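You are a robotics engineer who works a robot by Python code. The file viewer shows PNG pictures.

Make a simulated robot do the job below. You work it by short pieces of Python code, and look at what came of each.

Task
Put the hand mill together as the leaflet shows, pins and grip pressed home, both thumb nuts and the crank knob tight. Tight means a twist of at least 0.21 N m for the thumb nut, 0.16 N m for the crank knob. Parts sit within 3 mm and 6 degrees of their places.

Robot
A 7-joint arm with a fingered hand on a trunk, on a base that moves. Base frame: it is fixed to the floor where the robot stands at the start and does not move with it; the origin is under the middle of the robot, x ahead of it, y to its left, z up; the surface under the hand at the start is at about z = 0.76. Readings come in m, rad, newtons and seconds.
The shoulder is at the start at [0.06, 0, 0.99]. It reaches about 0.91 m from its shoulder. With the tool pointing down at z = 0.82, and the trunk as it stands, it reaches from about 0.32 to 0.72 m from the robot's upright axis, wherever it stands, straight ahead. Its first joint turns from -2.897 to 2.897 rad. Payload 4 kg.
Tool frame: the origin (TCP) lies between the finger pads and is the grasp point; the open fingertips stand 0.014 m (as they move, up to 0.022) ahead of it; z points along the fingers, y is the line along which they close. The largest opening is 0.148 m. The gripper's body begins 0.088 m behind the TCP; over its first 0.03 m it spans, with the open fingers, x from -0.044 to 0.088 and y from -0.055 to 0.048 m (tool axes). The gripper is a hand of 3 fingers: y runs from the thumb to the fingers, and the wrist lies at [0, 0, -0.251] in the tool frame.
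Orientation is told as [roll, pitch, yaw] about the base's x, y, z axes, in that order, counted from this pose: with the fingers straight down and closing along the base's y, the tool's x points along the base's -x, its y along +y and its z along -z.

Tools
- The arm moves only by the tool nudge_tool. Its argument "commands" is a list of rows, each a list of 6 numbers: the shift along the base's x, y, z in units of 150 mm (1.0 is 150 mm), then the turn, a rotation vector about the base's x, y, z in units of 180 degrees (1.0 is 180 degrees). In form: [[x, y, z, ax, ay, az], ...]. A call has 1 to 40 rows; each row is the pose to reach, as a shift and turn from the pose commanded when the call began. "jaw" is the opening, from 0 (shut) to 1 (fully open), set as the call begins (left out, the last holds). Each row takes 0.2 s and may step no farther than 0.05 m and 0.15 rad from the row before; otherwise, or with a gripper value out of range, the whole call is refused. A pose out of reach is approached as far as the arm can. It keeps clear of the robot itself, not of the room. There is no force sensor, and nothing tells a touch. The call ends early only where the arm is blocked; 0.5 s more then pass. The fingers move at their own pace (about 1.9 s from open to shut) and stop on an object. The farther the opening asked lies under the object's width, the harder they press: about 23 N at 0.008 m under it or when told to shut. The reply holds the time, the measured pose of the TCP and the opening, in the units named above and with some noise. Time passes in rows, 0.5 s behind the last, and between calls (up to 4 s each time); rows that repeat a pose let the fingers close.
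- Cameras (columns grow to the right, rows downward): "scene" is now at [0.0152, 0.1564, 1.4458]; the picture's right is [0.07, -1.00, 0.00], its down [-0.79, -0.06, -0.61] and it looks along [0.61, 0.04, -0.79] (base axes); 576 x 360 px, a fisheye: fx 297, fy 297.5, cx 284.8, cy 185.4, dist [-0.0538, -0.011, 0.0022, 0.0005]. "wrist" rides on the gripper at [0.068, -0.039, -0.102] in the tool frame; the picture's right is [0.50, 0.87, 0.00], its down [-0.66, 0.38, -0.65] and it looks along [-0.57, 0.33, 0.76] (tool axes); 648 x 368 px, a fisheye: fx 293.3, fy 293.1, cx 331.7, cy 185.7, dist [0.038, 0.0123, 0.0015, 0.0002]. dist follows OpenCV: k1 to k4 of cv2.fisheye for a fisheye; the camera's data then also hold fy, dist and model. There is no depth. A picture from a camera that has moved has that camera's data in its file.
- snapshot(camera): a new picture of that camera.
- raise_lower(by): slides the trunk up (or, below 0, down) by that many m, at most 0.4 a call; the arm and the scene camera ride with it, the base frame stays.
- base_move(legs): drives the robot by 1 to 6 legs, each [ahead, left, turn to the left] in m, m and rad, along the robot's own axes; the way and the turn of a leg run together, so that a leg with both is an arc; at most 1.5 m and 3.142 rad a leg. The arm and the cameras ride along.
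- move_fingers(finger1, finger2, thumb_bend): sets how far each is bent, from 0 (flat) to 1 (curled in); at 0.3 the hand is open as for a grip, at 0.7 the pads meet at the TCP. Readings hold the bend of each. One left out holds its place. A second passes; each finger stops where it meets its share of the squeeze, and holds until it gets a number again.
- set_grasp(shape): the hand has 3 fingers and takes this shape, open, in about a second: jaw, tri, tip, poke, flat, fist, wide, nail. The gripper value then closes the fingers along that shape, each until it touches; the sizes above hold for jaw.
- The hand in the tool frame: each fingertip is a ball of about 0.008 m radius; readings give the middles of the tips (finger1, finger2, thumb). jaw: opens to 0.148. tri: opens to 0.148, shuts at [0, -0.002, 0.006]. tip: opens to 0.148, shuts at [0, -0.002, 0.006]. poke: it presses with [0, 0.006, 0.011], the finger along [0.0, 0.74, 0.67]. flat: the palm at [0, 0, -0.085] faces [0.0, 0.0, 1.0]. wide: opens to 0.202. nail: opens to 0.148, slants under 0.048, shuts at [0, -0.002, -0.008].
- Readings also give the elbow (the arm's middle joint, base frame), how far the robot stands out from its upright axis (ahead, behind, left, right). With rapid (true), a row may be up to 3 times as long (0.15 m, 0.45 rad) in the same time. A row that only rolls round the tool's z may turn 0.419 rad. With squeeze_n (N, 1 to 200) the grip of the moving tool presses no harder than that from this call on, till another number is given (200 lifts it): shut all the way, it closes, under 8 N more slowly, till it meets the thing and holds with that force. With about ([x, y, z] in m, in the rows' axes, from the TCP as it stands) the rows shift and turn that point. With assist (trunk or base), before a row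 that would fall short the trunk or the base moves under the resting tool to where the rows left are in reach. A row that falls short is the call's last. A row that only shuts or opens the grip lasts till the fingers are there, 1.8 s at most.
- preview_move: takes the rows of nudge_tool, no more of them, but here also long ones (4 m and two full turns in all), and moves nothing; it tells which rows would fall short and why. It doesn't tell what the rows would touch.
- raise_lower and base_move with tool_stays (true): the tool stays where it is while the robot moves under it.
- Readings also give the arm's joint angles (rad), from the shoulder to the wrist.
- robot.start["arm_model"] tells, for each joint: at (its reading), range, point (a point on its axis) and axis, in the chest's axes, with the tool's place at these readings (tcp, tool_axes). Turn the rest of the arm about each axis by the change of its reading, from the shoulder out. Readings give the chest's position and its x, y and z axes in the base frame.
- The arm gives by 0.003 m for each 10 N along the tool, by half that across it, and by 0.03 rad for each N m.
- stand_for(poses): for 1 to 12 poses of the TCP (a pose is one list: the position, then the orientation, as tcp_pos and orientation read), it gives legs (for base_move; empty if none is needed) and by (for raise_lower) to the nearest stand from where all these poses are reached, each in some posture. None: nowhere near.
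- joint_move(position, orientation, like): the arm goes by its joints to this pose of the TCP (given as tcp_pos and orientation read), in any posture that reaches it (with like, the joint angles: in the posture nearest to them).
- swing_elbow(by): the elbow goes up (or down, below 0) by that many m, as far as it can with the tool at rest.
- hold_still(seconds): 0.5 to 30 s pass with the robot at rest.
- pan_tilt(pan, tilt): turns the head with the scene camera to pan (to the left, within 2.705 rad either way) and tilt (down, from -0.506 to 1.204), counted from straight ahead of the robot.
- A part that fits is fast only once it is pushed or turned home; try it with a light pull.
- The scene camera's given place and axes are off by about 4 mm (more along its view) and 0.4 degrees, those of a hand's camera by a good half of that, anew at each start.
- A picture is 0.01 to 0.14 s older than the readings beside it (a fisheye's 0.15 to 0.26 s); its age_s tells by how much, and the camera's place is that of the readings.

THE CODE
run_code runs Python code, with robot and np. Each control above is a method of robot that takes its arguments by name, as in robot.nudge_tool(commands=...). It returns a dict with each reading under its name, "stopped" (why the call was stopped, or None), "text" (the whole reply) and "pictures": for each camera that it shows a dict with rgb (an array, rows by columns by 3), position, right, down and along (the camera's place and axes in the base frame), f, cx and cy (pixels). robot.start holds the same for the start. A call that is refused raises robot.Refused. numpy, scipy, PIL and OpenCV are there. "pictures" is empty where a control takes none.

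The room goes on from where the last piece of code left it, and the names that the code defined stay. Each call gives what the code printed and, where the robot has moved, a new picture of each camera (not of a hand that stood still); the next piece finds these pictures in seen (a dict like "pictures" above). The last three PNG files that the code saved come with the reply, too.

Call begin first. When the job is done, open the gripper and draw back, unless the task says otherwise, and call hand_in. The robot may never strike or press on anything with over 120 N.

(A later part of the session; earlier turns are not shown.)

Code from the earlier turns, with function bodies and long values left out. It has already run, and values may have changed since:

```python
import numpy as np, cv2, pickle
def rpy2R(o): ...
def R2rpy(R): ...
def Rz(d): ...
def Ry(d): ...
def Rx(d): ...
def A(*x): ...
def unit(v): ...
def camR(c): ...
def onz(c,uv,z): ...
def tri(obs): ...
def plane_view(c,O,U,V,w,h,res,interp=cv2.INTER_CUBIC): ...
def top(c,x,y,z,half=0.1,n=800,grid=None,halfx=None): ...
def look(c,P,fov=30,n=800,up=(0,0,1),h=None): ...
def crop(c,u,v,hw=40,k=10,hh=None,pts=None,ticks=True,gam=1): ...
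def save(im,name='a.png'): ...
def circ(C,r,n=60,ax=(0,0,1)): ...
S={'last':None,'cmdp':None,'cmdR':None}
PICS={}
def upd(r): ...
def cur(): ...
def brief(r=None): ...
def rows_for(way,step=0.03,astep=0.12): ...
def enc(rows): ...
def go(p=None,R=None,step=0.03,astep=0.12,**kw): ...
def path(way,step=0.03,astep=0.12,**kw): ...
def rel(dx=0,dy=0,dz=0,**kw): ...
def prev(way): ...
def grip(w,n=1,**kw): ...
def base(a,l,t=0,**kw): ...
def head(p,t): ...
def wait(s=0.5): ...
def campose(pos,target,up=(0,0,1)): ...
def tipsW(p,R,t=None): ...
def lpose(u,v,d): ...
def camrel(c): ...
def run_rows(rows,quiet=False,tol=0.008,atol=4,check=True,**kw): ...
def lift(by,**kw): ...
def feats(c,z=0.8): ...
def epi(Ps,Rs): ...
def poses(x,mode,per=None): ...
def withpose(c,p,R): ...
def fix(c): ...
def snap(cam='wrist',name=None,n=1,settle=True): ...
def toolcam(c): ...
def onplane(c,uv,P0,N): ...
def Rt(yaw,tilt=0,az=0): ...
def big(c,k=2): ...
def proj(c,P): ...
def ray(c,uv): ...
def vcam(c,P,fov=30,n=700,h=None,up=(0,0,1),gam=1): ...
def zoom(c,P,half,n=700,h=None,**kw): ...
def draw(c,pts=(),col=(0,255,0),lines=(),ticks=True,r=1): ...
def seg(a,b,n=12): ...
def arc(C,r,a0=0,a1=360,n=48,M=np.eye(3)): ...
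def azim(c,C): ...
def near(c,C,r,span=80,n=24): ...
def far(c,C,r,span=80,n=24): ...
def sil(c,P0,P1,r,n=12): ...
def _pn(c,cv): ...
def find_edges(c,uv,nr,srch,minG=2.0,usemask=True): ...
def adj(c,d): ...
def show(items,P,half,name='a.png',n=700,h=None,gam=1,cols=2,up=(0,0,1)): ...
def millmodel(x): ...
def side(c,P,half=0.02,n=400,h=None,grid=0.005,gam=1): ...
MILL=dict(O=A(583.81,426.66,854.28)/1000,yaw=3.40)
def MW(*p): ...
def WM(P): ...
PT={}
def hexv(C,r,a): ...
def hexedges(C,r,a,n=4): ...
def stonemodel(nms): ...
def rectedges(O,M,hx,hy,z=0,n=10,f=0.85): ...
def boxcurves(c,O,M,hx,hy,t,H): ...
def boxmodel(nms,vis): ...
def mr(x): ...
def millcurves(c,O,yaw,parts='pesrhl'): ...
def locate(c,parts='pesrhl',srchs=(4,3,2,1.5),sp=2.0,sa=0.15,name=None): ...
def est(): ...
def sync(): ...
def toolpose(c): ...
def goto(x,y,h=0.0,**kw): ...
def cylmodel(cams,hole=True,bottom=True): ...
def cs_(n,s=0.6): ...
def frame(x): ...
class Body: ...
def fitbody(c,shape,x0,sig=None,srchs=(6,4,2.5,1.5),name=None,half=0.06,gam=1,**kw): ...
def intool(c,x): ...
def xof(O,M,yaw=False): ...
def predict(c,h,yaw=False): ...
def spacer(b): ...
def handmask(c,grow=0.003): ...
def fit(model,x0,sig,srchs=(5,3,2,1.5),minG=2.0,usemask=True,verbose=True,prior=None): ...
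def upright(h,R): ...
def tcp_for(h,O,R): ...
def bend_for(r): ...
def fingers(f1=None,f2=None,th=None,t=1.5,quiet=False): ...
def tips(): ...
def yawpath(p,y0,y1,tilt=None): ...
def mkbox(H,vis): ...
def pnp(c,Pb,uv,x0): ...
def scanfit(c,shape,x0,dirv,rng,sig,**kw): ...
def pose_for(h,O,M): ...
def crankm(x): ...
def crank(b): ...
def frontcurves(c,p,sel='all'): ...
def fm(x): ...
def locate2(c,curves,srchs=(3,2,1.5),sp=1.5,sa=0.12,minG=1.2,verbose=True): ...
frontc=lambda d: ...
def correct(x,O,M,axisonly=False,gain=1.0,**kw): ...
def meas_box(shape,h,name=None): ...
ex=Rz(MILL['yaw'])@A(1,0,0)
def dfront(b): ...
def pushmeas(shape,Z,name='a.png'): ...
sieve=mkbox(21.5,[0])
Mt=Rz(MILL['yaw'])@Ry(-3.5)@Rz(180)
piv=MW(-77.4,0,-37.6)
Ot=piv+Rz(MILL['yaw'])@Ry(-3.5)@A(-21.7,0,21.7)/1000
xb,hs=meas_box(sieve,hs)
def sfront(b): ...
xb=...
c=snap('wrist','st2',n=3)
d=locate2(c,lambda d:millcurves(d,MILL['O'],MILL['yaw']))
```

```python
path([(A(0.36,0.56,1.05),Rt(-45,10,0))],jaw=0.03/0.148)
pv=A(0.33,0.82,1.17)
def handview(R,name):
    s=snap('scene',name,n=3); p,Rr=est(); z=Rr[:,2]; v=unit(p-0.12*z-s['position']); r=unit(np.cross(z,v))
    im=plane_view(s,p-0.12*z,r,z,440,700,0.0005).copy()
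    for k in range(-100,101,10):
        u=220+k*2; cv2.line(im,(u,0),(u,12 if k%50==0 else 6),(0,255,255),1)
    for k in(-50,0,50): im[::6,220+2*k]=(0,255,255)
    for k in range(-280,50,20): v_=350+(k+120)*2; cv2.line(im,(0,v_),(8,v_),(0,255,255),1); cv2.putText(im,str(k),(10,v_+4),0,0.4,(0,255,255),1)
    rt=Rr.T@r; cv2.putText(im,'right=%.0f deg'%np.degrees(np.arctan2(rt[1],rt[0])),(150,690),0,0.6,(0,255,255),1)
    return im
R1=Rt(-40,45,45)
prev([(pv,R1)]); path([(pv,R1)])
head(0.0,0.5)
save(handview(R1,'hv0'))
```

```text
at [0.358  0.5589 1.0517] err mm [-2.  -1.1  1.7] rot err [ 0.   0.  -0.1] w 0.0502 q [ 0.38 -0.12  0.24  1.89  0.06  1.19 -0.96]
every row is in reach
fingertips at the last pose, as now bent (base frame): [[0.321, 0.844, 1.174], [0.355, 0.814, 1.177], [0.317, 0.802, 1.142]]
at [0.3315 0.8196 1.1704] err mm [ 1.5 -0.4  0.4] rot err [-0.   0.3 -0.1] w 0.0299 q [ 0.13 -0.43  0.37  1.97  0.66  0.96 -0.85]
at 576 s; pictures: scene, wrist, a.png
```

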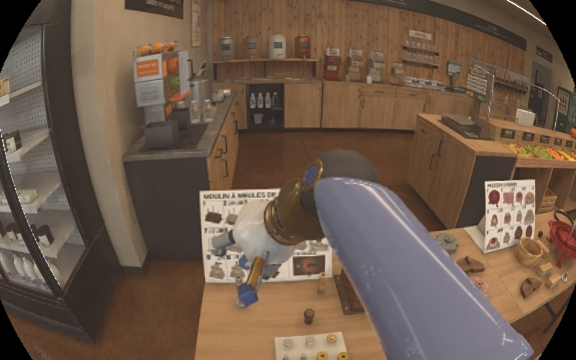

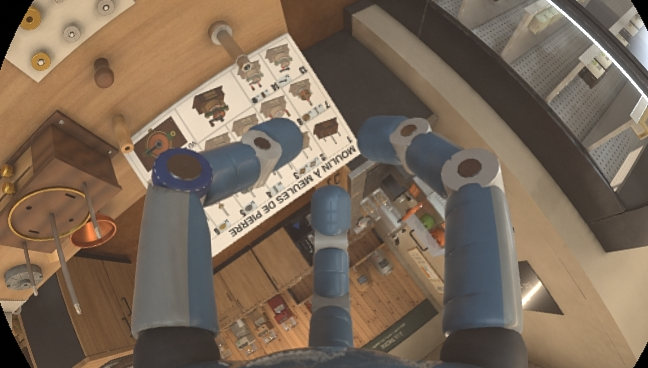

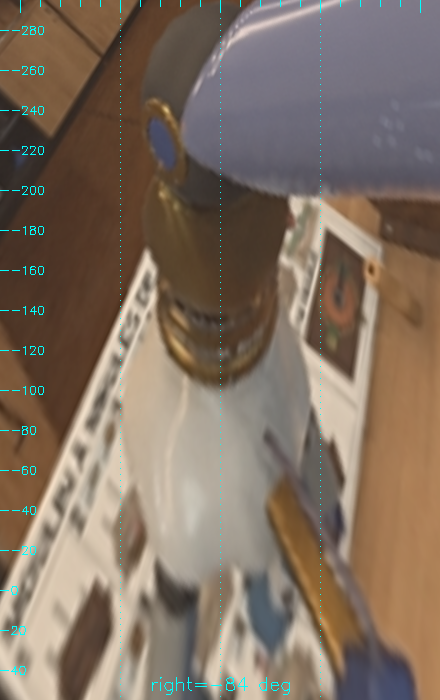

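```python
pv=A(0.27,0.92,1.20); ims=[]
for i,yw in enumerate([-15,-75,-135]):
    R1=Rt(yw,60,105); path([(pv,R1)]); head(0.1,0.5); ims.append(handview(R1,'hv%d'%(i+1)))
save(ims)
```

```text
at [0.2684 0.9187 1.2006] err mm [-1.6 -1.3  0.6] rot err [ 0.   0.1 -0.2] w 0.0301 q [-0.08 -0.04  0.25  1.73  1.06  1.47 -1.13]
at [0.2707 0.9199 1.199 ] err mm [ 0.7 -0.1 -1. ] rot err [0.2 0.3 0.1] w 0.0301 q [-0.08 -0.04  0.25  1.73  1.07  1.47 -0.08]
at [0.2689 0.9199 1.1994] err mm [-1.1 -0.1 -0.6] rot err [0.2 0.2 0.3] w 0.0301 q [-0.07 -0.04  0.26  1.73  1.07  1.48  0.96]
at 587 s; pictures: scene, wrist, a.png
```

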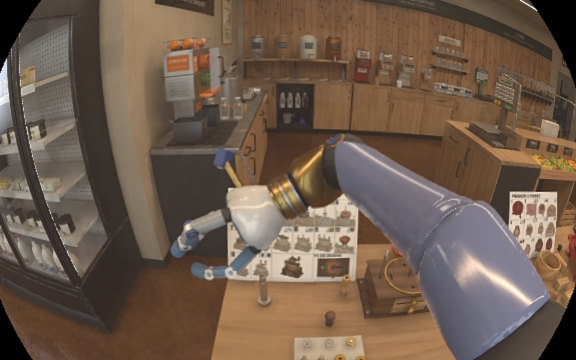

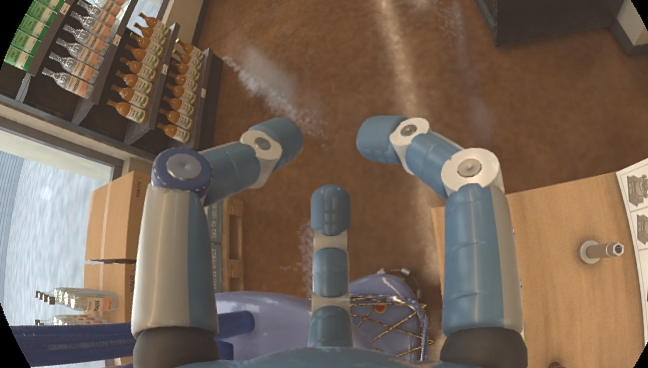

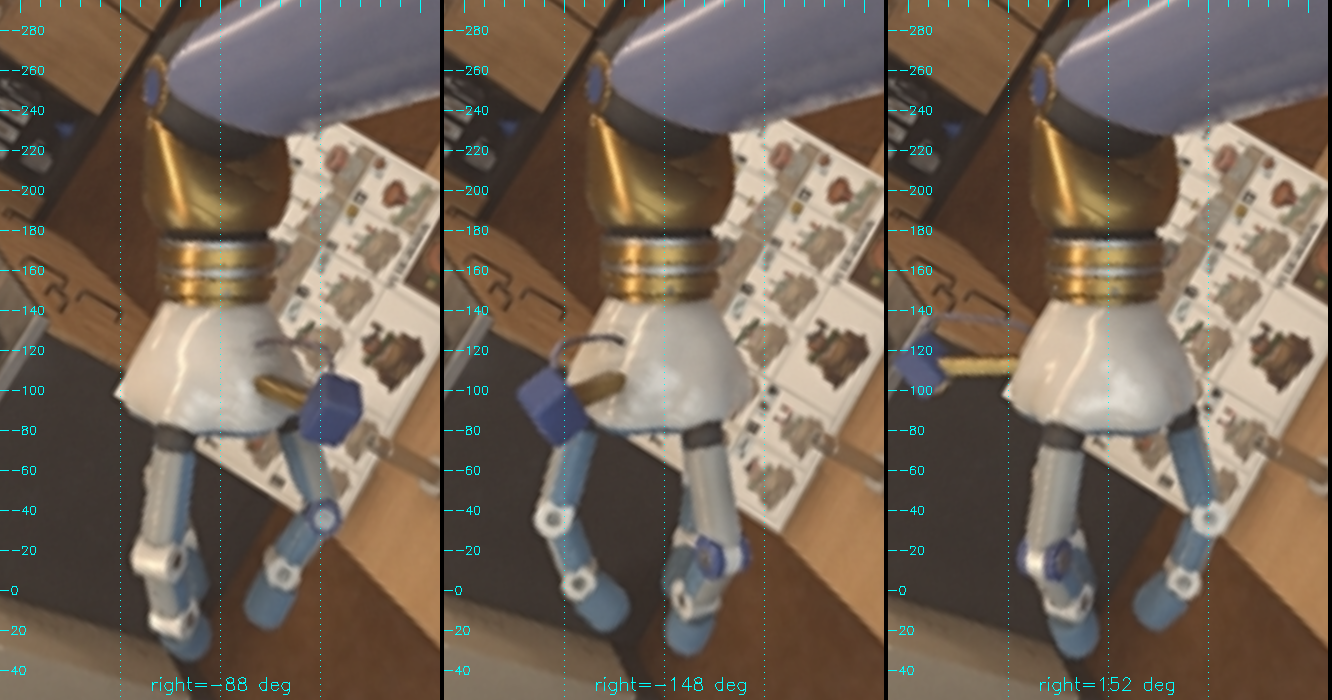

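```python
path([(A(0.36,0.66,1.08),Rt(-90,20,60)),(A(0.38,0.66,0.98),Rt(-86.6))]); head(0,0.85)
tc=[PICS['tray1'],PICS['tray2'],PICS['tray3']]
keys=['washA','washB','brass','nutA','nutB','pinA','pinB']
def traym(x):
    out=[]; g=x[14:30]
    zw,Rw,rw,zb,Rb,rb,zn,Rn,rn,Hn,zp,Rp,rp,zs,Rs,tw=g
    for k,c0 in enumerate(tc):
        c=adj(c0,x[30+6*k:36+6*k]); cv=[]
        for i,nm in enumerate(keys):
            z={'w':zw,'b':zb,'n':zn,'p':zp}[nm[0]]; b=Body(c,A(x[2*i],x[2*i+1],z)/1000,np.eye(3))
            if nm[0]=='w': cv+=[b.circ(0,Rw)]
            if nm[0]=='b': cv+=[b.circ(0,Rb)]+([b.near(-tw,Rb,50,8)] if k else [])
            if nm[0]=='n': cv+=[b.circ(0,Rn),b.circ(0,rn,12)]+([b.near(-Hn,Rn,50,8)] if k else [])
            if nm[0]=='p': cv+=[b.circ(0,rp,10)]+(b.sil(-18,-5,Rp,6)+[b.near(zs-zp,Rs,70,8)] if k else [])
        out.append((c,cv))
    return out
x0=np.r_[np.concatenate([PT[k][:2]*1000 for k in keys]),776.3,12,4.5,776,14,5.5,781.6,15,4.5,14,796.7,5,4,773,8.5,3,np.zeros(18)]
xt=fit(traym,x0,np.r_[np.ones(30)*2,cs_(3)],(2,1.5,1.2),minG=1.2); print(xt[:14].reshape(-1,2)); print(dict(zip('zw,Rw,rw,zb,Rb,rb,zn,Rn,rn,Hn,zp,Rp,rp,zs,Rs,tw'.split(','),np.round(xt[14:30],2))))
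show(traym(xt)[1:],[0.37,0.67,0.77],0.11,'a.png',1100,700,cols=1)
```

```text
at [0.3806 0.6581 0.9823] err mm [ 0.6 -1.9  2.3] rot err [-0.2 -0.1 -0.1] w 0.0301 q [-0.01  0.12  0.17  1.84 -0.03  1.18  0.12]
fit n 595 of 620 med 0.20 in0.5 0.81 sd [0.4  0.36 0.41 0.38 0.43 0.47]
[[393.9675 730.9712]
 [397.7864 671.3288]
 [401.0288 611.5747]
 [341.8059 643.5555]
 [334.731  589.2813]
 [337.4472 737.3974]
 [340.1913 692.538 ]]
{'zw': np.float64(777.34), 'Rw': np.float64(12.09), 'rw': np.float64(4.5), 'zb': np.float64(777.6), 'Rb': np.float64(13.92), 'rb': np.float64(5.5), 'zn': np.float64(781.17), 'Rn': np.float64(14.35), 'rn': np.float64(4.31), 'Hn': np.float64(16.47), 'zp': np.float64(795.74), 'Rp': np.float64(4.99), 'rp': np.float64(3.89), 'zs': np.float64(773.82), 'Rs': np.float64(8.63), 'tw': np.float64(3.58)}
at 592 s; pictures: scene, wrist, a.png
```

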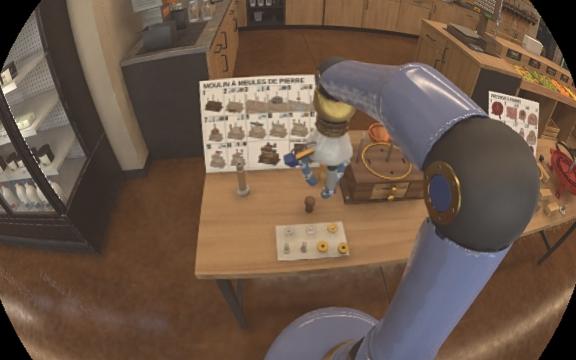

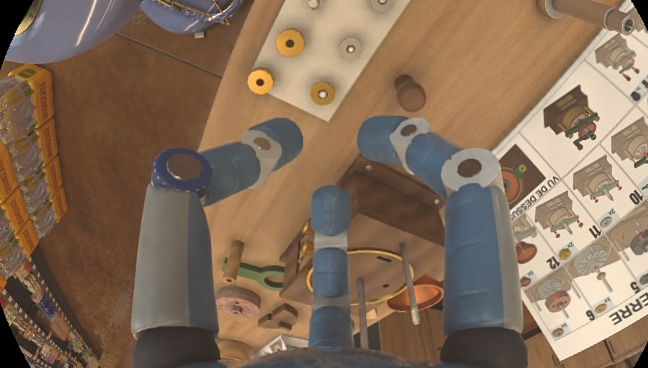

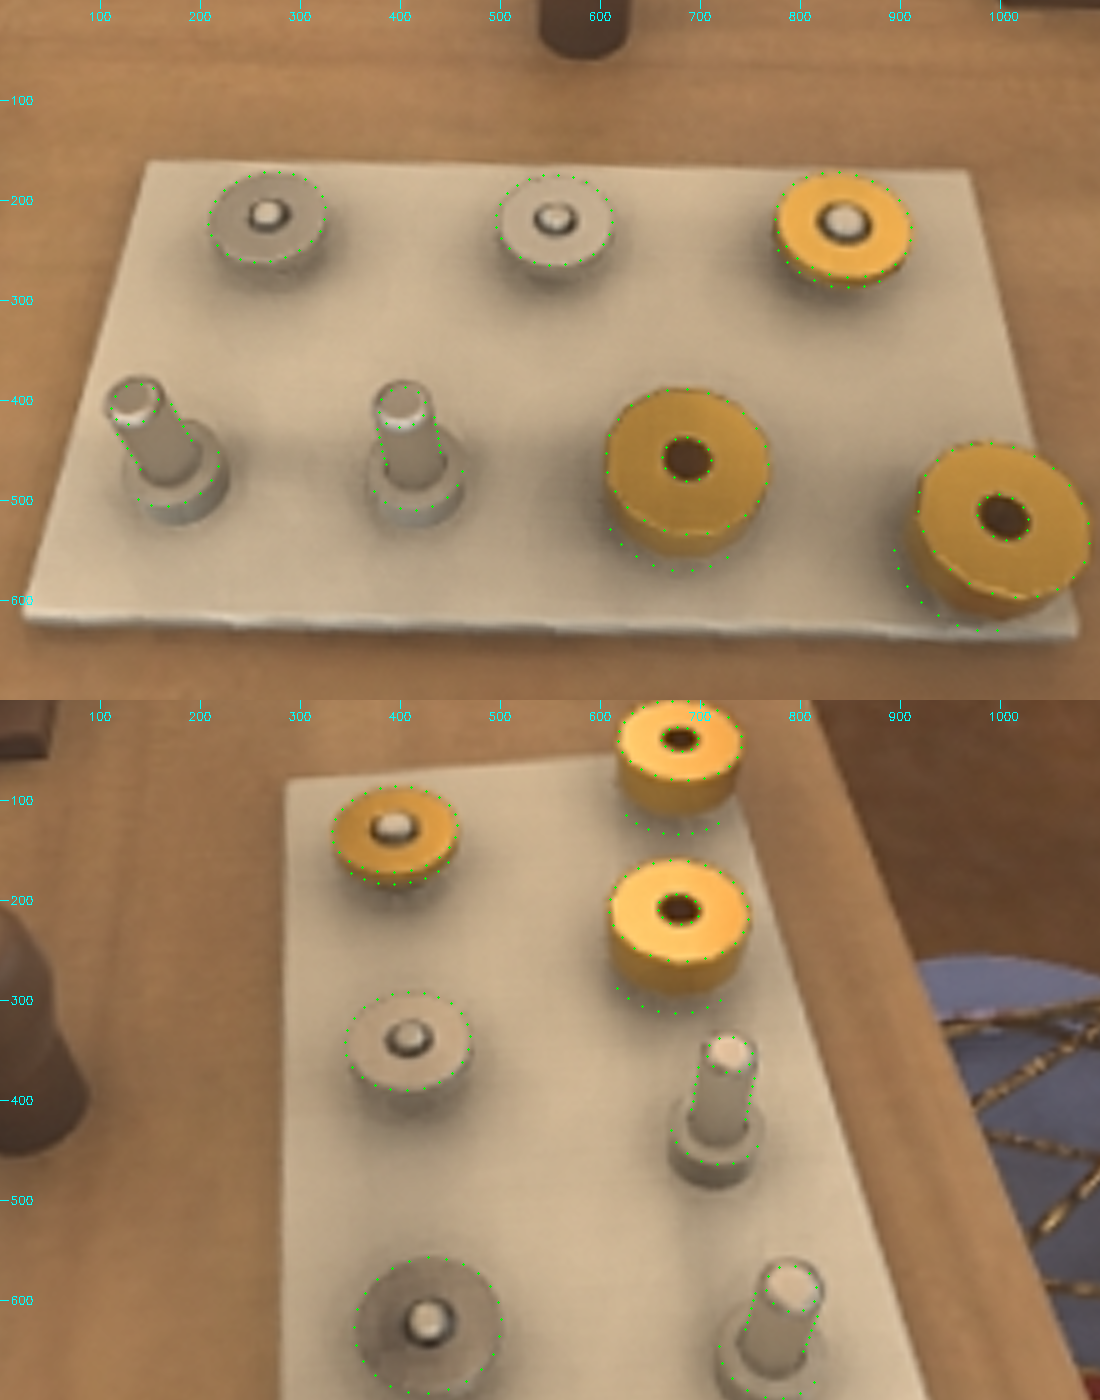

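```python
TR={k:A(xt[2*i],xt[2*i+1],{'w':777.3,'b':777.6,'n':781.2,'p':796.0}[k[0]]) for i,k in enumerate(keys)}
upd(robot.set_grasp(shape='tip')); grip(0.03,squeeze_n=10); tips()
RP1=Rt(-86.6,8,3.4)
def tcp_at(P,R,z=0.006): return np.array(P)-R@A(0,0,z)
Pp=TR['pinB']/1000
path([(tcp_at(Pp+A(0,0,0.06),RP1),RP1),(tcp_at(Pp+A(0,0,0.02),RP1),RP1,0.015)])
def pin_tray(b): return [b.circ(0,3.9,12),b.far(-1,5,60,8),b.near(-22,8.6,70,10),b.near(-31.2,8.6,60,8)]+b.sil(-18,-3,5,8)
c=snap('wrist','p1',n=3); x=fitbody(c,pin_tray,np.r_[TR['pinB'],0,0],[2,2,.4,.5,.5],(3,2,1.5),name='a.png',half=0.03); off=toolpose(c)[0]-S['cmdp']; print(off)
```

```text
at [0.3805 0.6583 0.982 ] err mm [ 0.5 -1.7  2. ] rot err [-0.1 -0.1 -0.2] w 0.0305 q [-0.01  0.12  0.17  1.84 -0.02  1.18  0.12]
bend [0.63, 0.63, 0.62] r [20.8 21.3 22.5] z [5.7 4.7 5.5] w 0.0305
at [0.3413 0.6924 0.8221] err mm [ 1.9 -0.1  0.2] rot err [-0.2  0.  -0.1] w 0.0301 q [-0.12  0.21  0.2   2.31 -0.16  0.49  0.37]
fit n 52 of 54 med 0.26 in0.5 0.83 sd [0.18 0.22 0.36 0.32 0.36]
body [340.16 692.57 796.27   0.88   0.45]
[ 0.0014  0.0004 -0.0001]
at 598 s; pictures: scene, wrist, a.png
```

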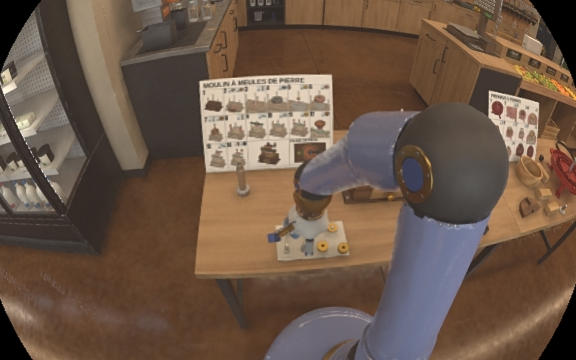

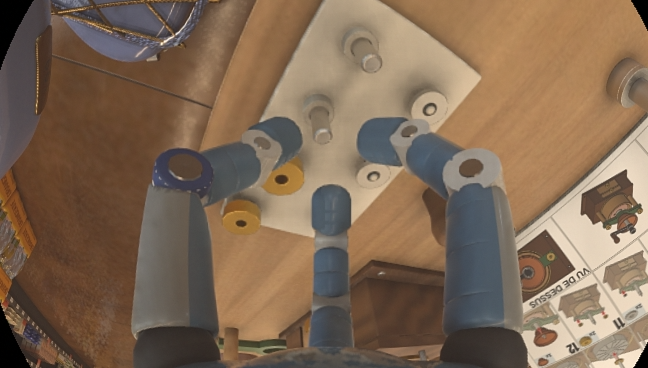

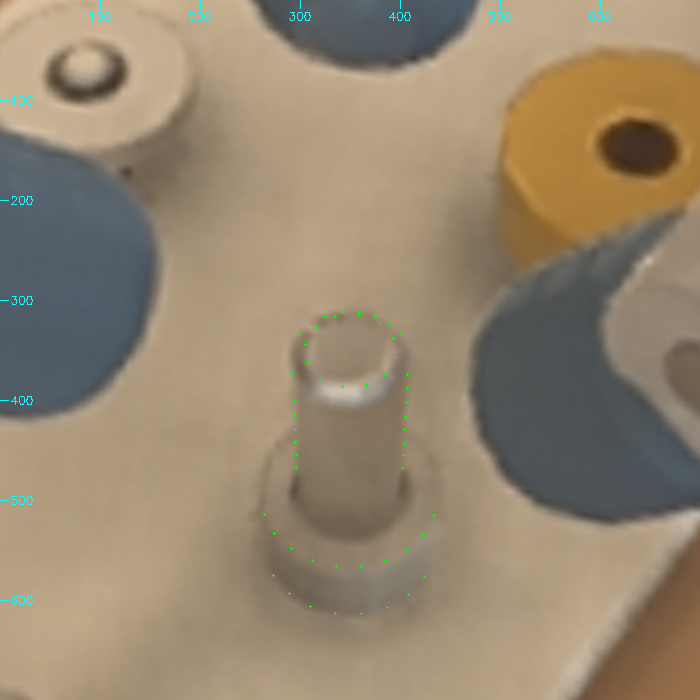

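```python
Pp=x[:3]/1000
go(tcp_at(Pp+A(0,0,-0.009),RP1)-off,step=0.006)
c=snap('wrist','p2',n=2); x=fitbody(c,pin_tray,x,[2,2,.4,.3,.3],(3,2,1.5)); p,R=toolpose(c); e=x[:3]/1000+A(0,0,-0.009)-(p+R@A(0,0,0.006)); print('err',e*1000)
if np.linalg.norm(e)>0.001: go(S['cmdp']+e,step=0.003)
grip(0.018); grip(0.0); wait(1.5); tips()
c=snap('wrist','p3',n=2)
rel(dz=0.02,step=0.004); tips()
c=snap('wrist','p4',n=3)
save([crop(PICS[k],332,165,55,4,ticks=True) for k in('p2','p3','p4')])
```

```text
at [0.3376 0.692  0.7914] err mm [-0.3 -0.1 -2. ] rot err [-0.2  0.  -0.1] w 0.0301 q [-0.09  0.28  0.23  2.35 -0.26  0.4   0.46]
fit n 50 of 54 med 0.23 in0.5 0.80 sd [0.21 0.22 0.31 0.25 0.26]
body [339.65 693.23 796.23   0.85   0.58]
err [1.693  0.4941 0.3055]
at [0.3399 0.6925 0.7933] err mm [ 0.3 -0.1 -0.4] rot err [-0.1  0.  -0.1] w 0.0301 q [-0.09  0.29  0.22  2.34 -0.26  0.4   0.46]
at [0.3396 0.6925 0.7932] err mm [ 0.  -0.1 -0.5] rot err [-0.1  0.  -0.1] w 0.0172 q [-0.09  0.29  0.22  2.34 -0.26  0.4   0.46]
at [0.3395 0.6914 0.7939] err mm [-0.1 -1.2  0.2] rot err [-0.1  0.  -0.1] w 0.0064 q [-0.09  0.29  0.23  2.34 -0.26  0.4   0.46]
bend [0.68, 0.69, 0.69] r [11.7 11.3 10.7] z [6.  4.7 5.4] w 0.0059
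at [0.3398 0.692  0.8147] err mm [ 0.2 -0.6  1. ] rot err [-0.1 -0.1 -0.1] w 0.0059 q [-0.07  0.23  0.26  2.33 -0.21  0.46  0.41]
bend [0.68, 0.69, 0.69] r [11.7 10.5  9.2] z [6.  5.1 5.8] w 0.0059
at 606 s; pictures: scene, wrist, a.png
```

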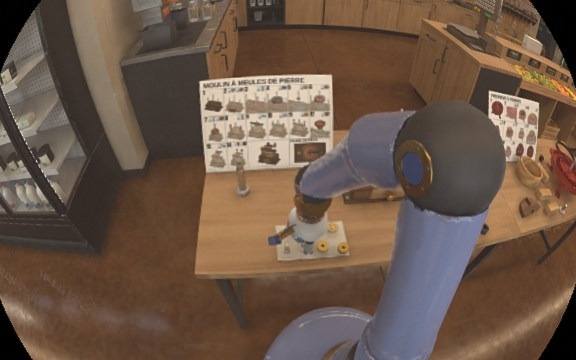

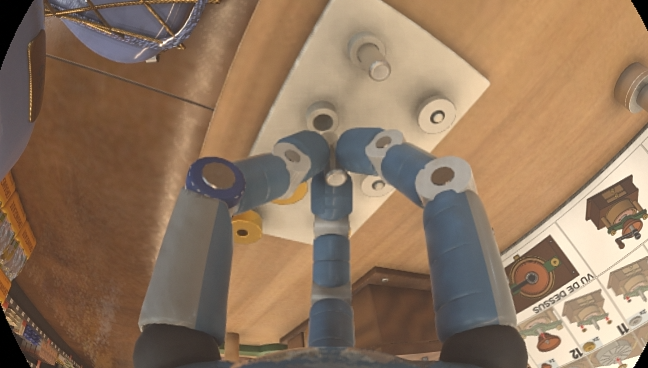

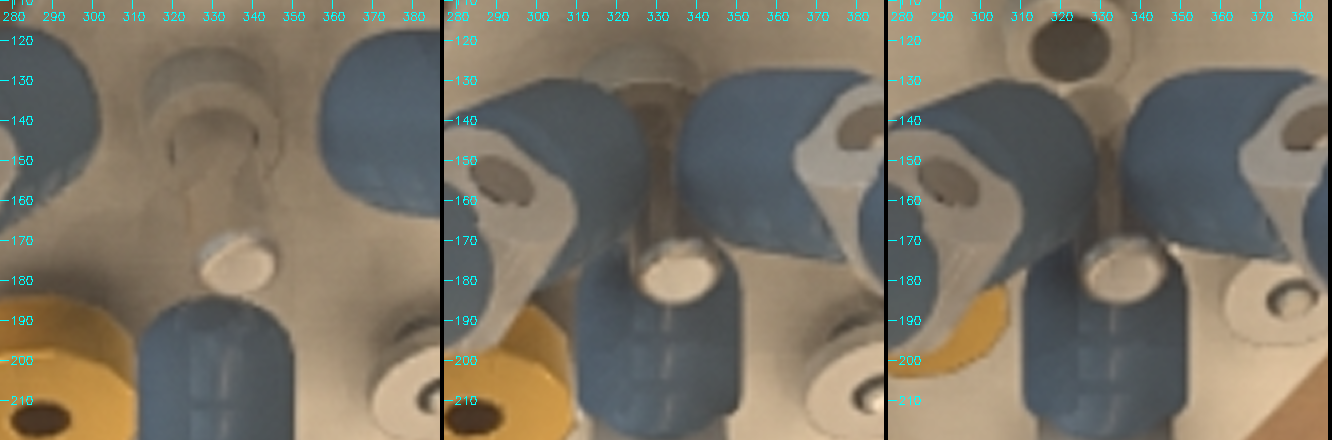

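```python
LP=31.3
def pin(b): return [b.circ(0,3.9,14),b.far(-1.1,5,75,10),b.near(-LP+1.1,5,50,10)]
h0=intool(PICS['p2'],x); print('before closing',h0[0]*1000,h0[1][:,2])
c=PICS['p4']; p,R=toolpose(c); hp=(A(h0[0][0]-0.0008,h0[0][1]-0.001,h0[0][2]),h0[1])
def fitpin(c,h,name=None,sz=0.4):
    x=fitbody(c,pin,predict(c,h),[2,2,sz,4,4],(3,2,1.5,1.0),usemask=False,name=name,half=0.022,minG=1.5); h=intool(c,x)
    ax=h[1][:,2]; t=(0.0055-h[0][2])/ax[2]; print('top in tool',h[0]*1000,'axis at tips',(h[0]+t*ax)*1000,'tips mean',np.mean(c['tips'],0)*1000); return x,h
x,hp=fitpin(c,hp,'a.png')
```

```text
before closing [ 0.3877  2.9885 -2.9789] [-0.0163  0.1474 -0.9889]
fit n 30 of 34 med 0.27 in0.5 0.70 sd [0.28 0.3  0.37 0.54 0.59]
body [342.98 692.34 817.    -0.25   3.47]
top in tool [-0.609   3.5175 -2.9394] axis at tips [-0.614   1.8089  5.5   ] tips mean [0.6667 0.9333 5.6333]
at 606 s; pictures: a.png
```

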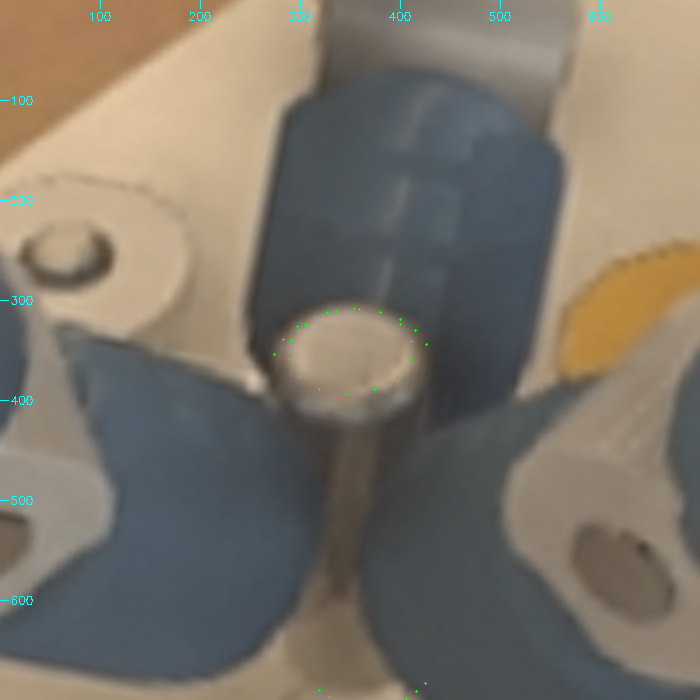

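```python
HX=49.41
path([(S['cmdp']+A(0,0,0.10),None),(MW(-130,60,70),None)])
goto(-0.04,0.42)
path([(MW(-110,0,70),RP1),(MW(-HX,0,60),RP1,0.015),(MW(-HX,0,40),RP1,0.01)])
c=snap('wrist','p5',n=3); d=locate2(c,lambda d:millcurves(d,MILL['O'],MILL['yaw']))
hp=(hp[0],h0[1]); x,hp=fitpin(d,hp)
def botof(x,L): O,M=frame(x); return O-M[:,2]*L/1000
print('bottom in mill',WM(botof(x,LP)))
v=zoom(d,botof(x,LP*0.6),0.025,900); save([v['rgb'],draw(v,pin(Body(d,*frame(x)))+millcurves(d,MILL['O'],MILL['yaw']))][1:])
```

```text
at [0.4502 0.476  0.926 ] err mm [-0.3 -2.8  1.7] rot err [-0.1  0.  -0.1] w 0.0059 q [ 0.32  0.31  0.05  1.77  0.04  0.93 -0.36]
t 611.2 tcp [0.4809, 0.3027, 0.9247] rpy [  8.    0.  -85.7] w 0.0064 bend [0.69, 0.68, 0.68] q [ 0.32  0.31  0.05  1.77  0.04  0.93 -0.36] stop None
[-0.0357, 0.4202, -0.001]
at [0.5337 0.421  0.8938] err mm [-0.8 -2.7 -0.5] rot err [-0.2 -0.1 -0.1] w 0.0064 q [ 0.08  0.45  0.1   1.67 -0.05  0.89 -0.01]
fit n 99 of 240 med 0.16 in0.5 0.96 sd [0.16 0.18 0.21 0.04 0.06 0.06]
camera correction [-0.25  0.77  0.42 -0.05  0.04 -0.01]
fit n 32 of 34 med 0.14 in0.5 0.84 sd [0.27 0.3  0.36 0.51 0.55]
body [536.53 421.74 897.29   0.55  -0.06]
top in tool [-0.9937  3.4818 -3.0324] axis at tips [-0.8759  2.3027  5.5   ] tips mean [-0.4     0.4333  5.    ]
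bottom in mill [-47.4359  -1.8065  11.7138]
at 615 s; pictures: scene, wrist, a.png
```

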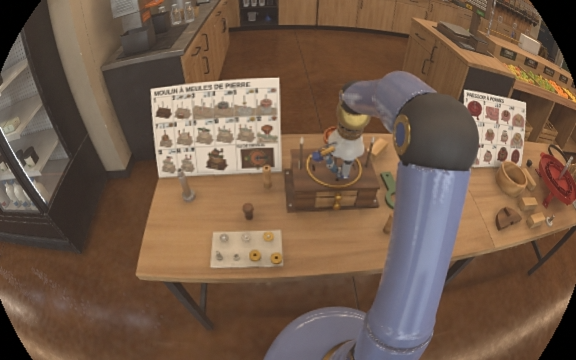

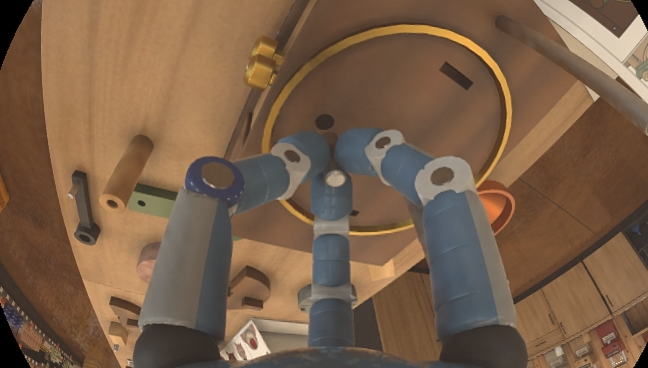

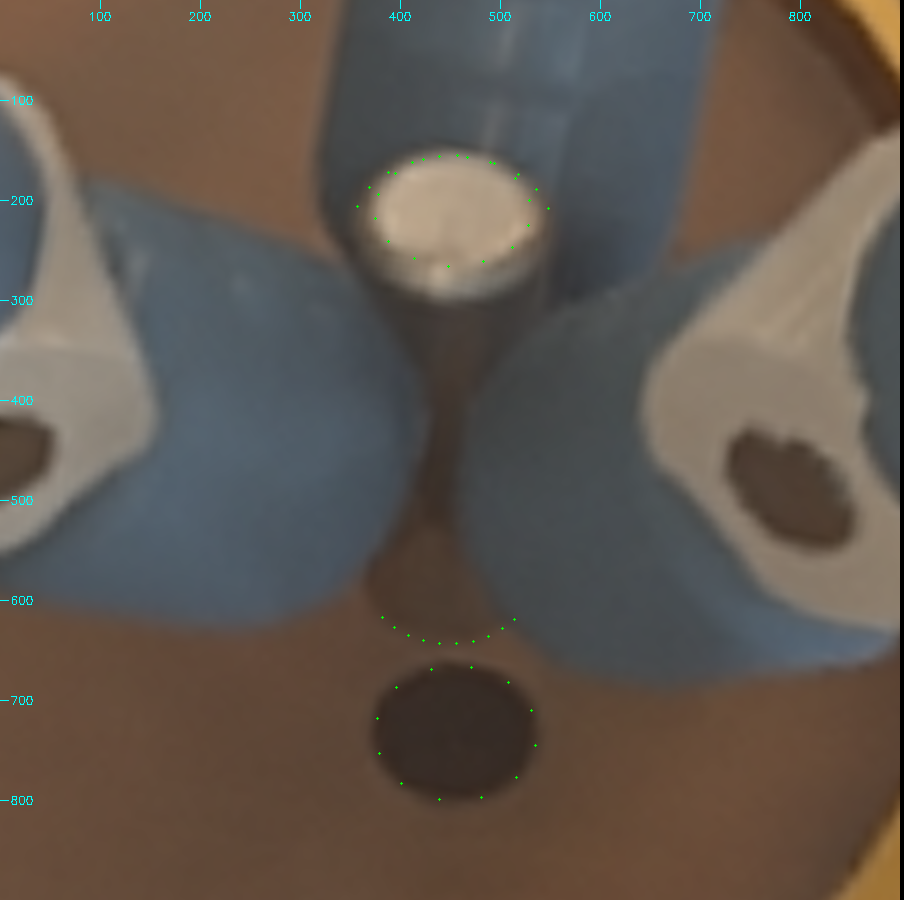

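```python
def ringnear(d):
    b=Body(d,MILL['O'],Rz(MILL['yaw'])); return []
millc=lambda d:millcurves(d,MILL['O'],MILL['yaw'])
def pinmeas(h,name='a.png',holes=True):
    c=snap('wrist','last',n=3); d=locate2(c,(millc if holes else (lambda d:millcurves(d,MILL['O'],MILL['yaw'],'pesrl'))),verbose=False)
    x,h=fitpin(d,h); print('bottom in mill',WM(botof(x,LP)),'top',WM(x[:3]/1000))
    v=zoom(d,botof(x,LP*0.6),0.025,700,gam=0.8); save([v['rgb'],draw(v,pin(Body(d,*frame(x)))+millc(d))],name); return x,h
for Z in [5,2]:
    correct(x,MW(-HX,0,Z+LP),np.eye(3),axisonly=True,gain=0.5,step=0.003); x,hp=pinmeas(hp)
```

```text
at [0.5332 0.424  0.8879] err mm [ 0.8 -1.7  0.3] rot err [ 0.1 -0.1 -0.1] w 0.0064 q [ 0.07  0.45  0.1   1.68 -0.05  0.87 -0.01]
fit n 31 of 34 med 0.15 in0.5 0.87 sd [0.26 0.29 0.36 0.57 0.47]
body [535.42 423.16 890.78   0.59  -0.44]
top in tool [-0.9325  3.4321 -3.1059] axis at tips [-0.8179  2.3059  5.5   ] tips mean [-0.4     0.4333  5.    ]
bottom in mill [-48.2583  -0.3201   5.207 ] top [-48.5158  -0.6271  36.5044]
at [0.5315 0.4241 0.8844] err mm [ 0.  -2.2  0. ] rot err [-0.2 -0.2 -0.1] w 0.0063 q [ 0.06  0.46  0.1   1.69 -0.07  0.86  0.  ]
fit n 30 of 34 med 0.12 in0.5 0.87 sd [0.26 0.3  0.36 0.6  0.52]
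body [533.52 424.4  888.53  -0.27  -2.5 ]
top in tool [-0.7178  2.6094 -3.2565] axis at tips [-0.6692  1.7781  5.5   ] tips mean [-0.3     0.5333  5.3333]
bottom in mill [-48.9835   0.5008   2.9834] top [-50.3382   0.7278  34.2533]
at 618 s; pictures: scene, wrist, a.png
```

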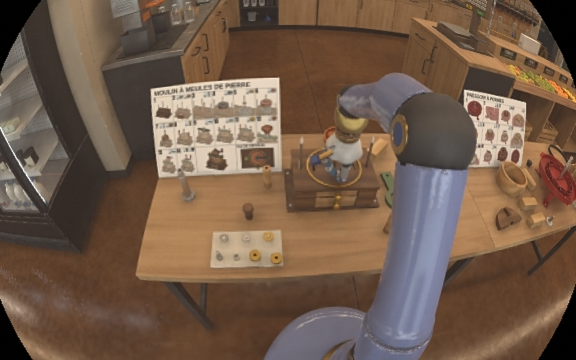

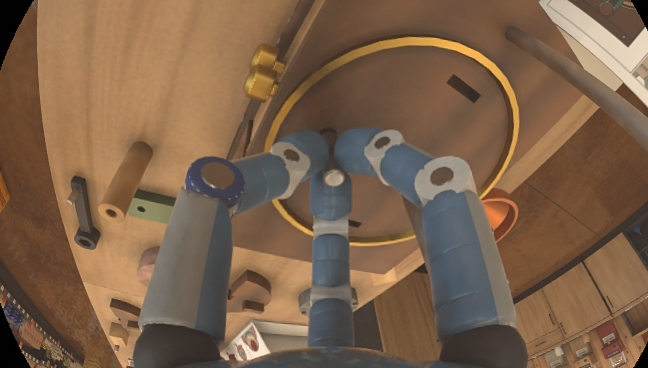

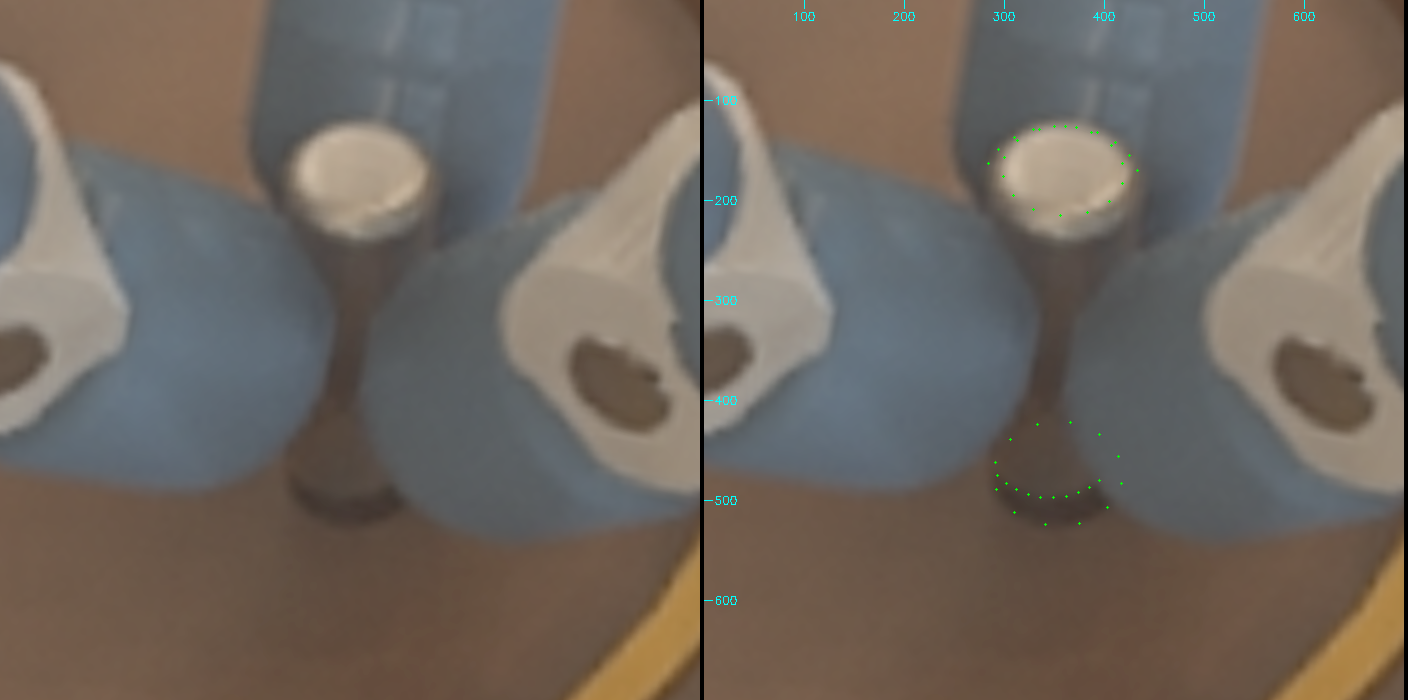

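```python
def pinmeas2(h,name='a.png'):
    c=snap('wrist','last',n=3); d=locate2(c,lambda d:millcurves(d,MILL['O'],MILL['yaw'],'pesrl'),verbose=False)
    top=lambda b:[b.circ(0,3.9,14),b.far(-1.1,5,75,10)]
    x=fitbody(d,top,predict(d,h),[1,1,1,.01,.01],(3,2,1.5,1.0),usemask=False,minG=1.5,verbose=False)
    # where the top's line of sight passes the hole's axis
    dv=unit(x[:3]/1000-d['position']); a=MW(np.sign(WM(x[:3]/1000)[0])*HX,0,0); t=((a-d['position'])[:2]@dv[:2])/(dv[:2]@dv[:2]); P=WM(d['position']+t*dv)
    print('top',WM(x[:3]/1000),'on axis',P,'tcp',WM(toolpose(d)[0]),'top in tool',intool(d,x)[0]*1000); tips()
    v=zoom(d,MW(P[0],0,14),0.025,600,gam=0.8); return v['rgb']
ims=[]
for dz in [-0.002,-0.002,-0.003]:
    rel(dz=dz,step=0.001); ims.append(pinmeas2(hp))
save([i[:,60:540] for i in ims])
```

```text
at [0.5321 0.4248 0.8824] err mm [ 0.6 -1.5  0. ] rot err [-0.2 -0.2 -0.1] w 0.0057 q [ 0.06  0.46  0.1   1.69 -0.07  0.86  0.  ]
body [533.65 424.61 886.25  -0.27  -2.52]
top [-50.1891   0.9283  31.9734] on axis [-49.4521  -0.0323  30.7598] tcp [-52.2027   1.4843  28.2243] top in tool [-0.5989  2.5117 -3.4282]
bend [0.69, 0.69, 0.69] r [10.9 11.3  9.6] z [5.  5.2 5.8] w 0.0058
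at [0.531  0.4251 0.8811] err mm [-0.5 -1.2  0.7] rot err [-0.2 -0.2 -0.1] w 0.0058 q [ 0.06  0.46  0.1   1.7  -0.07  0.85  0.  ]
body [532.74 424.55 884.85  -0.27  -2.52]
top [-51.1035   0.922   30.5676] on axis [-50.037   -0.4777  28.8028] tcp [-52.7898   1.5689  26.7479] top in tool [-0.692   2.1972 -3.542 ]
bend [0.69, 0.69, 0.69] r [10.9 11.3  9.6] z [5.  5.5 5.8] w 0.0058
at [0.5313 0.4243 0.8779] err mm [-0.2 -2.   0.5] rot err [-0.2 -0.2 -0.1] w 0.0062 q [ 0.06  0.46  0.09  1.7  -0.07  0.84  0.  ]
body [533.08 424.28 882.22  -0.27  -2.51]
top [-50.7796   0.6316  27.9381] on axis [-49.9692  -0.4278  26.6076] tcp [-52.8101   1.3826  23.8856] top in tool [-0.7976  2.5695 -3.7244]
bend [0.69, 0.69, 0.69] r [10.3 10.7  9.6] z [5.  5.6 6. ] w 0.0061
at 622 s; pictures: scene, wrist, a.png
```

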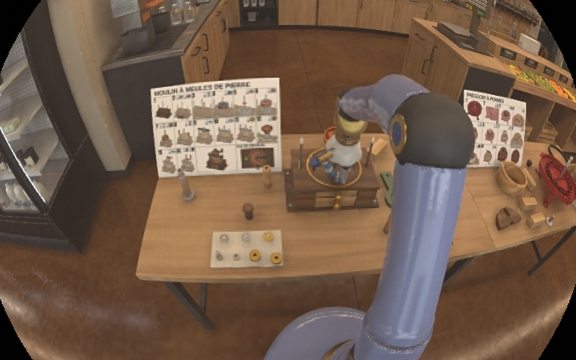

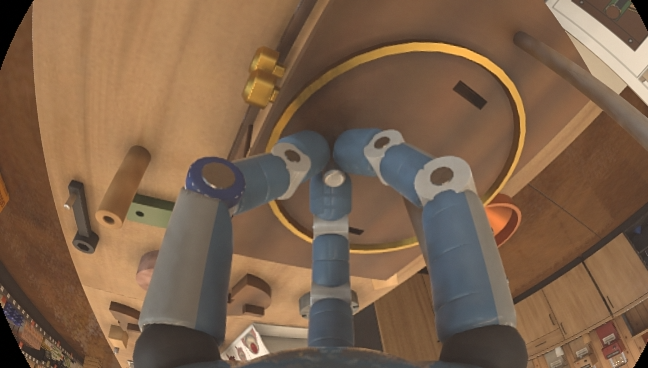

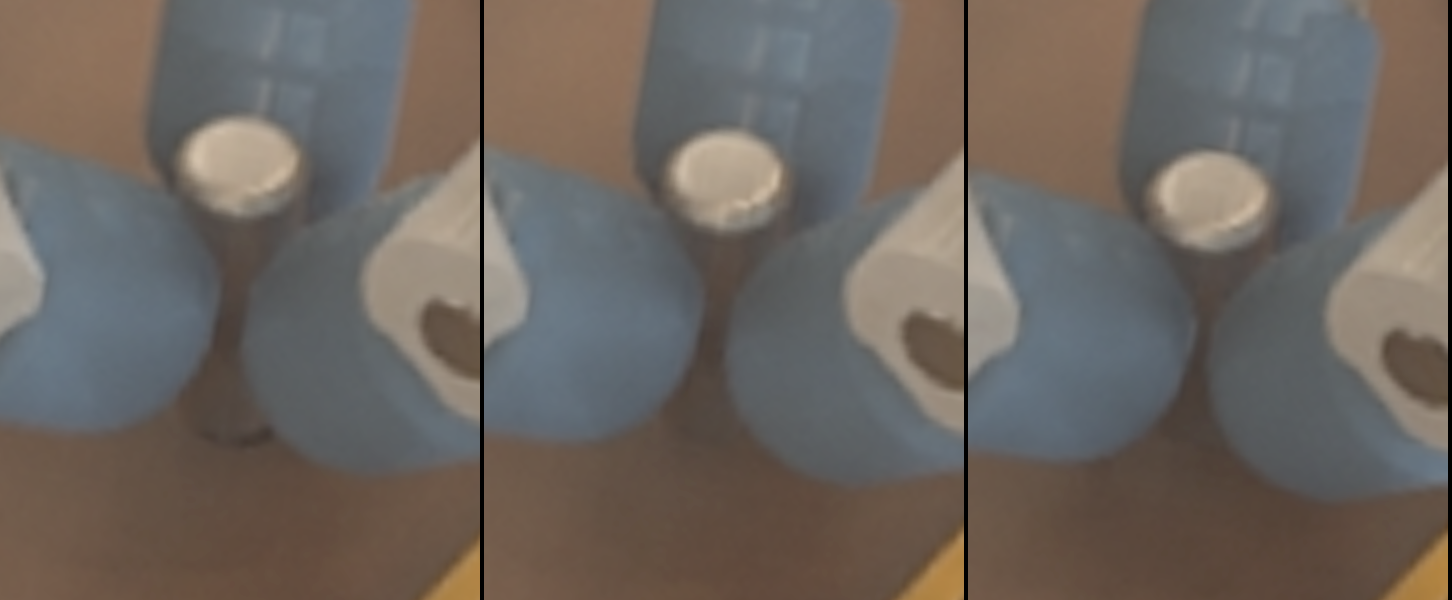

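```python
ims=[]
for dz in [-0.002,-0.002,-0.002]:
    rel(dx=0.0003,dz=dz,step=0.001); ims.append(pinmeas2(hp))
save([i[:,60:540] for i in ims])
```

```text
at [0.5316 0.4247 0.8766] err mm [-0.2 -1.6  1.2] rot err [-0.2 -0.2 -0.1] w 0.006 q [ 0.06  0.47  0.09  1.7  -0.07  0.84  0.  ]
body [533.8  424.34 881.38  -0.3   -2.54]
top [-50.0586   0.6528  27.0955] on axis [-49.5014  -0.0704  26.1887] tcp [-52.5047   1.4074  23.0399] top in tool [-0.8018  2.9837 -3.6682]
bend [0.69, 0.69, 0.69] r [10.3 10.7  9.6] z [5.  5.6 6. ] w 0.006
at [0.5317 0.4248 0.8767] err mm [-0.4 -1.5  3.3] rot err [-0.2 -0.2 -0.1] w 0.006 q [ 0.06  0.47  0.09  1.7  -0.07  0.84  0.  ]
body [534.02 424.47 880.25  -0.29  -2.53]
top [-49.8351   0.7651  25.9663] on axis [-49.3061   0.0803  25.1073] tcp [-52.4014   1.4945  21.873 ] top in tool [-0.7763  3.1075 -3.6897]
bend [0.69, 0.69, 0.69] r [10.3 10.7  9.6] z [5.  5.6 6. ] w 0.006
at [0.5316 0.4245 0.8757] err mm [-0.8 -1.8  4.3] rot err [-0.2 -0.3 -0.1] w 0.0061 q [ 0.06  0.47  0.09  1.7  -0.07  0.84  0.  ]
body [534.09 424.34 879.69  -0.27  -2.57]
top [-49.7708   0.6356  25.4098] on axis [-49.3279   0.0636  24.6956] tcp [-52.4633   1.5049  21.0368] top in tool [-0.9191  3.2735 -3.9456]
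bend [0.69, 0.69, 0.69] r [11.2 10.7  9.6] z [5.3 5.6 6. ] w 0.0061
at 626 s; pictures: scene, wrist, a.png
```

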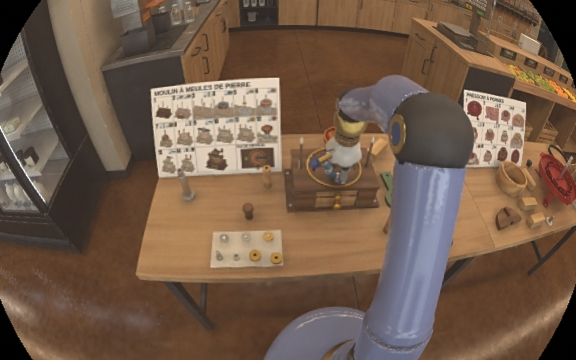

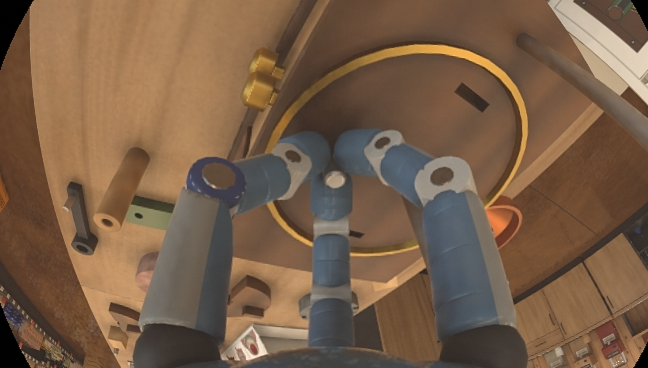

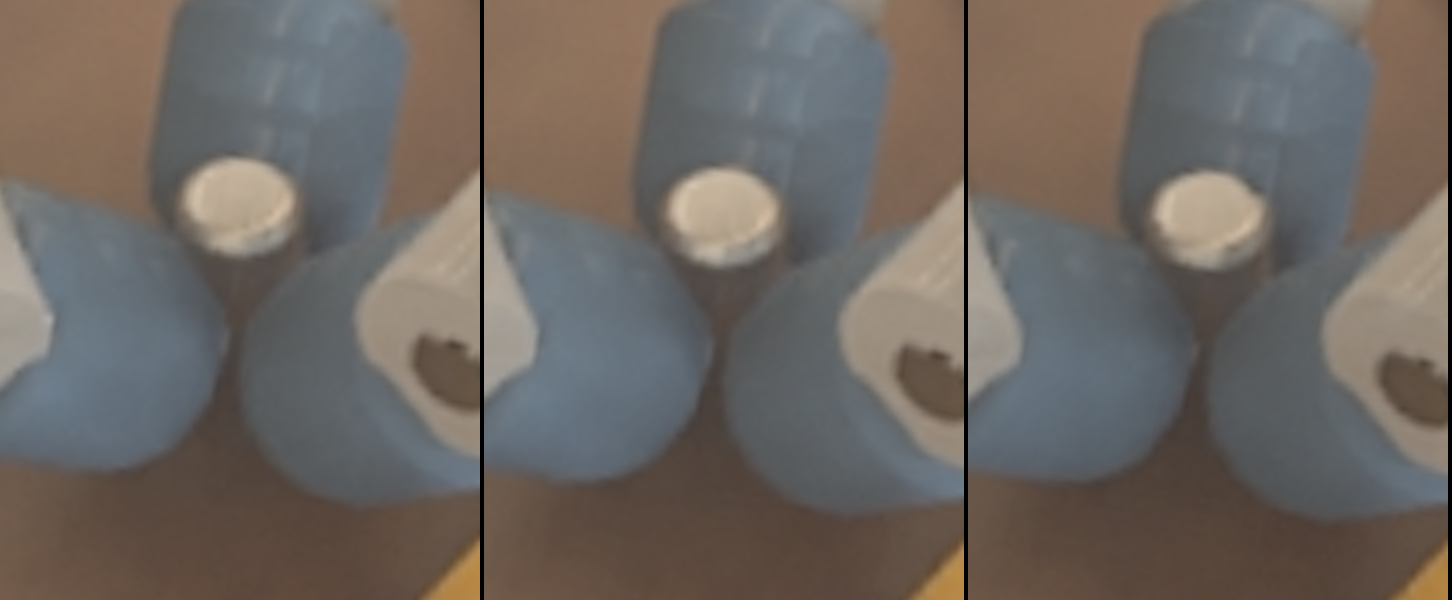

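```python
ims=[]
for dz in [-0.002,-0.002,-0.002]:
    rel(dz=dz,step=0.001,tol=0.015); ims.append(pinmeas2(hp))
save([i[:,60:540] for i in ims])
```

```text
at [0.5331 0.4226 0.8722] err mm [ 0.7 -3.7  2.8] rot err [-0.2 -0.2 -0.1] w 0.0063 q [ 0.06  0.48  0.09  1.7  -0.07  0.83  0.  ]
body [534.78 423.48 876.98  -0.24  -2.53]
top [-49.1279  -0.2629  22.7044] on axis [-49.3614   0.0377  23.0796] tcp [-52.1009   0.7546  18.3268] top in tool [-1.0653  3.5489 -3.9125]
bend [0.69, 0.69, 0.69] r [11.2 10.7  9.5] z [5.3 5.6 5. ] w 0.0063
at [0.5318 0.4239 0.871 ] err mm [-0.6 -2.4  3.6] rot err [-0.2 -0.2 -0.3] w 0.0063 q [ 0.06  0.48  0.09  1.7  -0.07  0.83  0.01]
body [534.85 423.96 875.48  -0.3   -2.51]
top [-49.0381   0.2086  21.2004] on axis [-49.0763   0.258   21.2619] tcp [-51.9308   1.2187  16.7957] top in tool [-1.0603  3.4721 -3.9509]
bend [0.69, 0.69, 0.69] r [11.2 10.7  9.5] z [5.3 5.6 5. ] w 0.0063
at [0.5312 0.4247 0.8699] err mm [-1.2 -1.6  4.5] rot err [-0.2 -0.3 -0.1] w 0.0063 q [ 0.06  0.48  0.09  1.7  -0.07  0.82  0.  ]
body [533.76 424.48 874.17  -0.25  -2.6 ]
top [-50.096    0.794   19.8861] on axis [-49.4536  -0.0338  18.835 ] tcp [-52.4173   1.1286  16.3159] top in tool [-0.3738  2.7958 -3.208 ]
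bend [0.69, 0.69, 0.69] r [11.2 10.7  9.5] z [5.3 5.6 5. ] w 0.0063
at 629 s; pictures: scene, wrist, a.png
```

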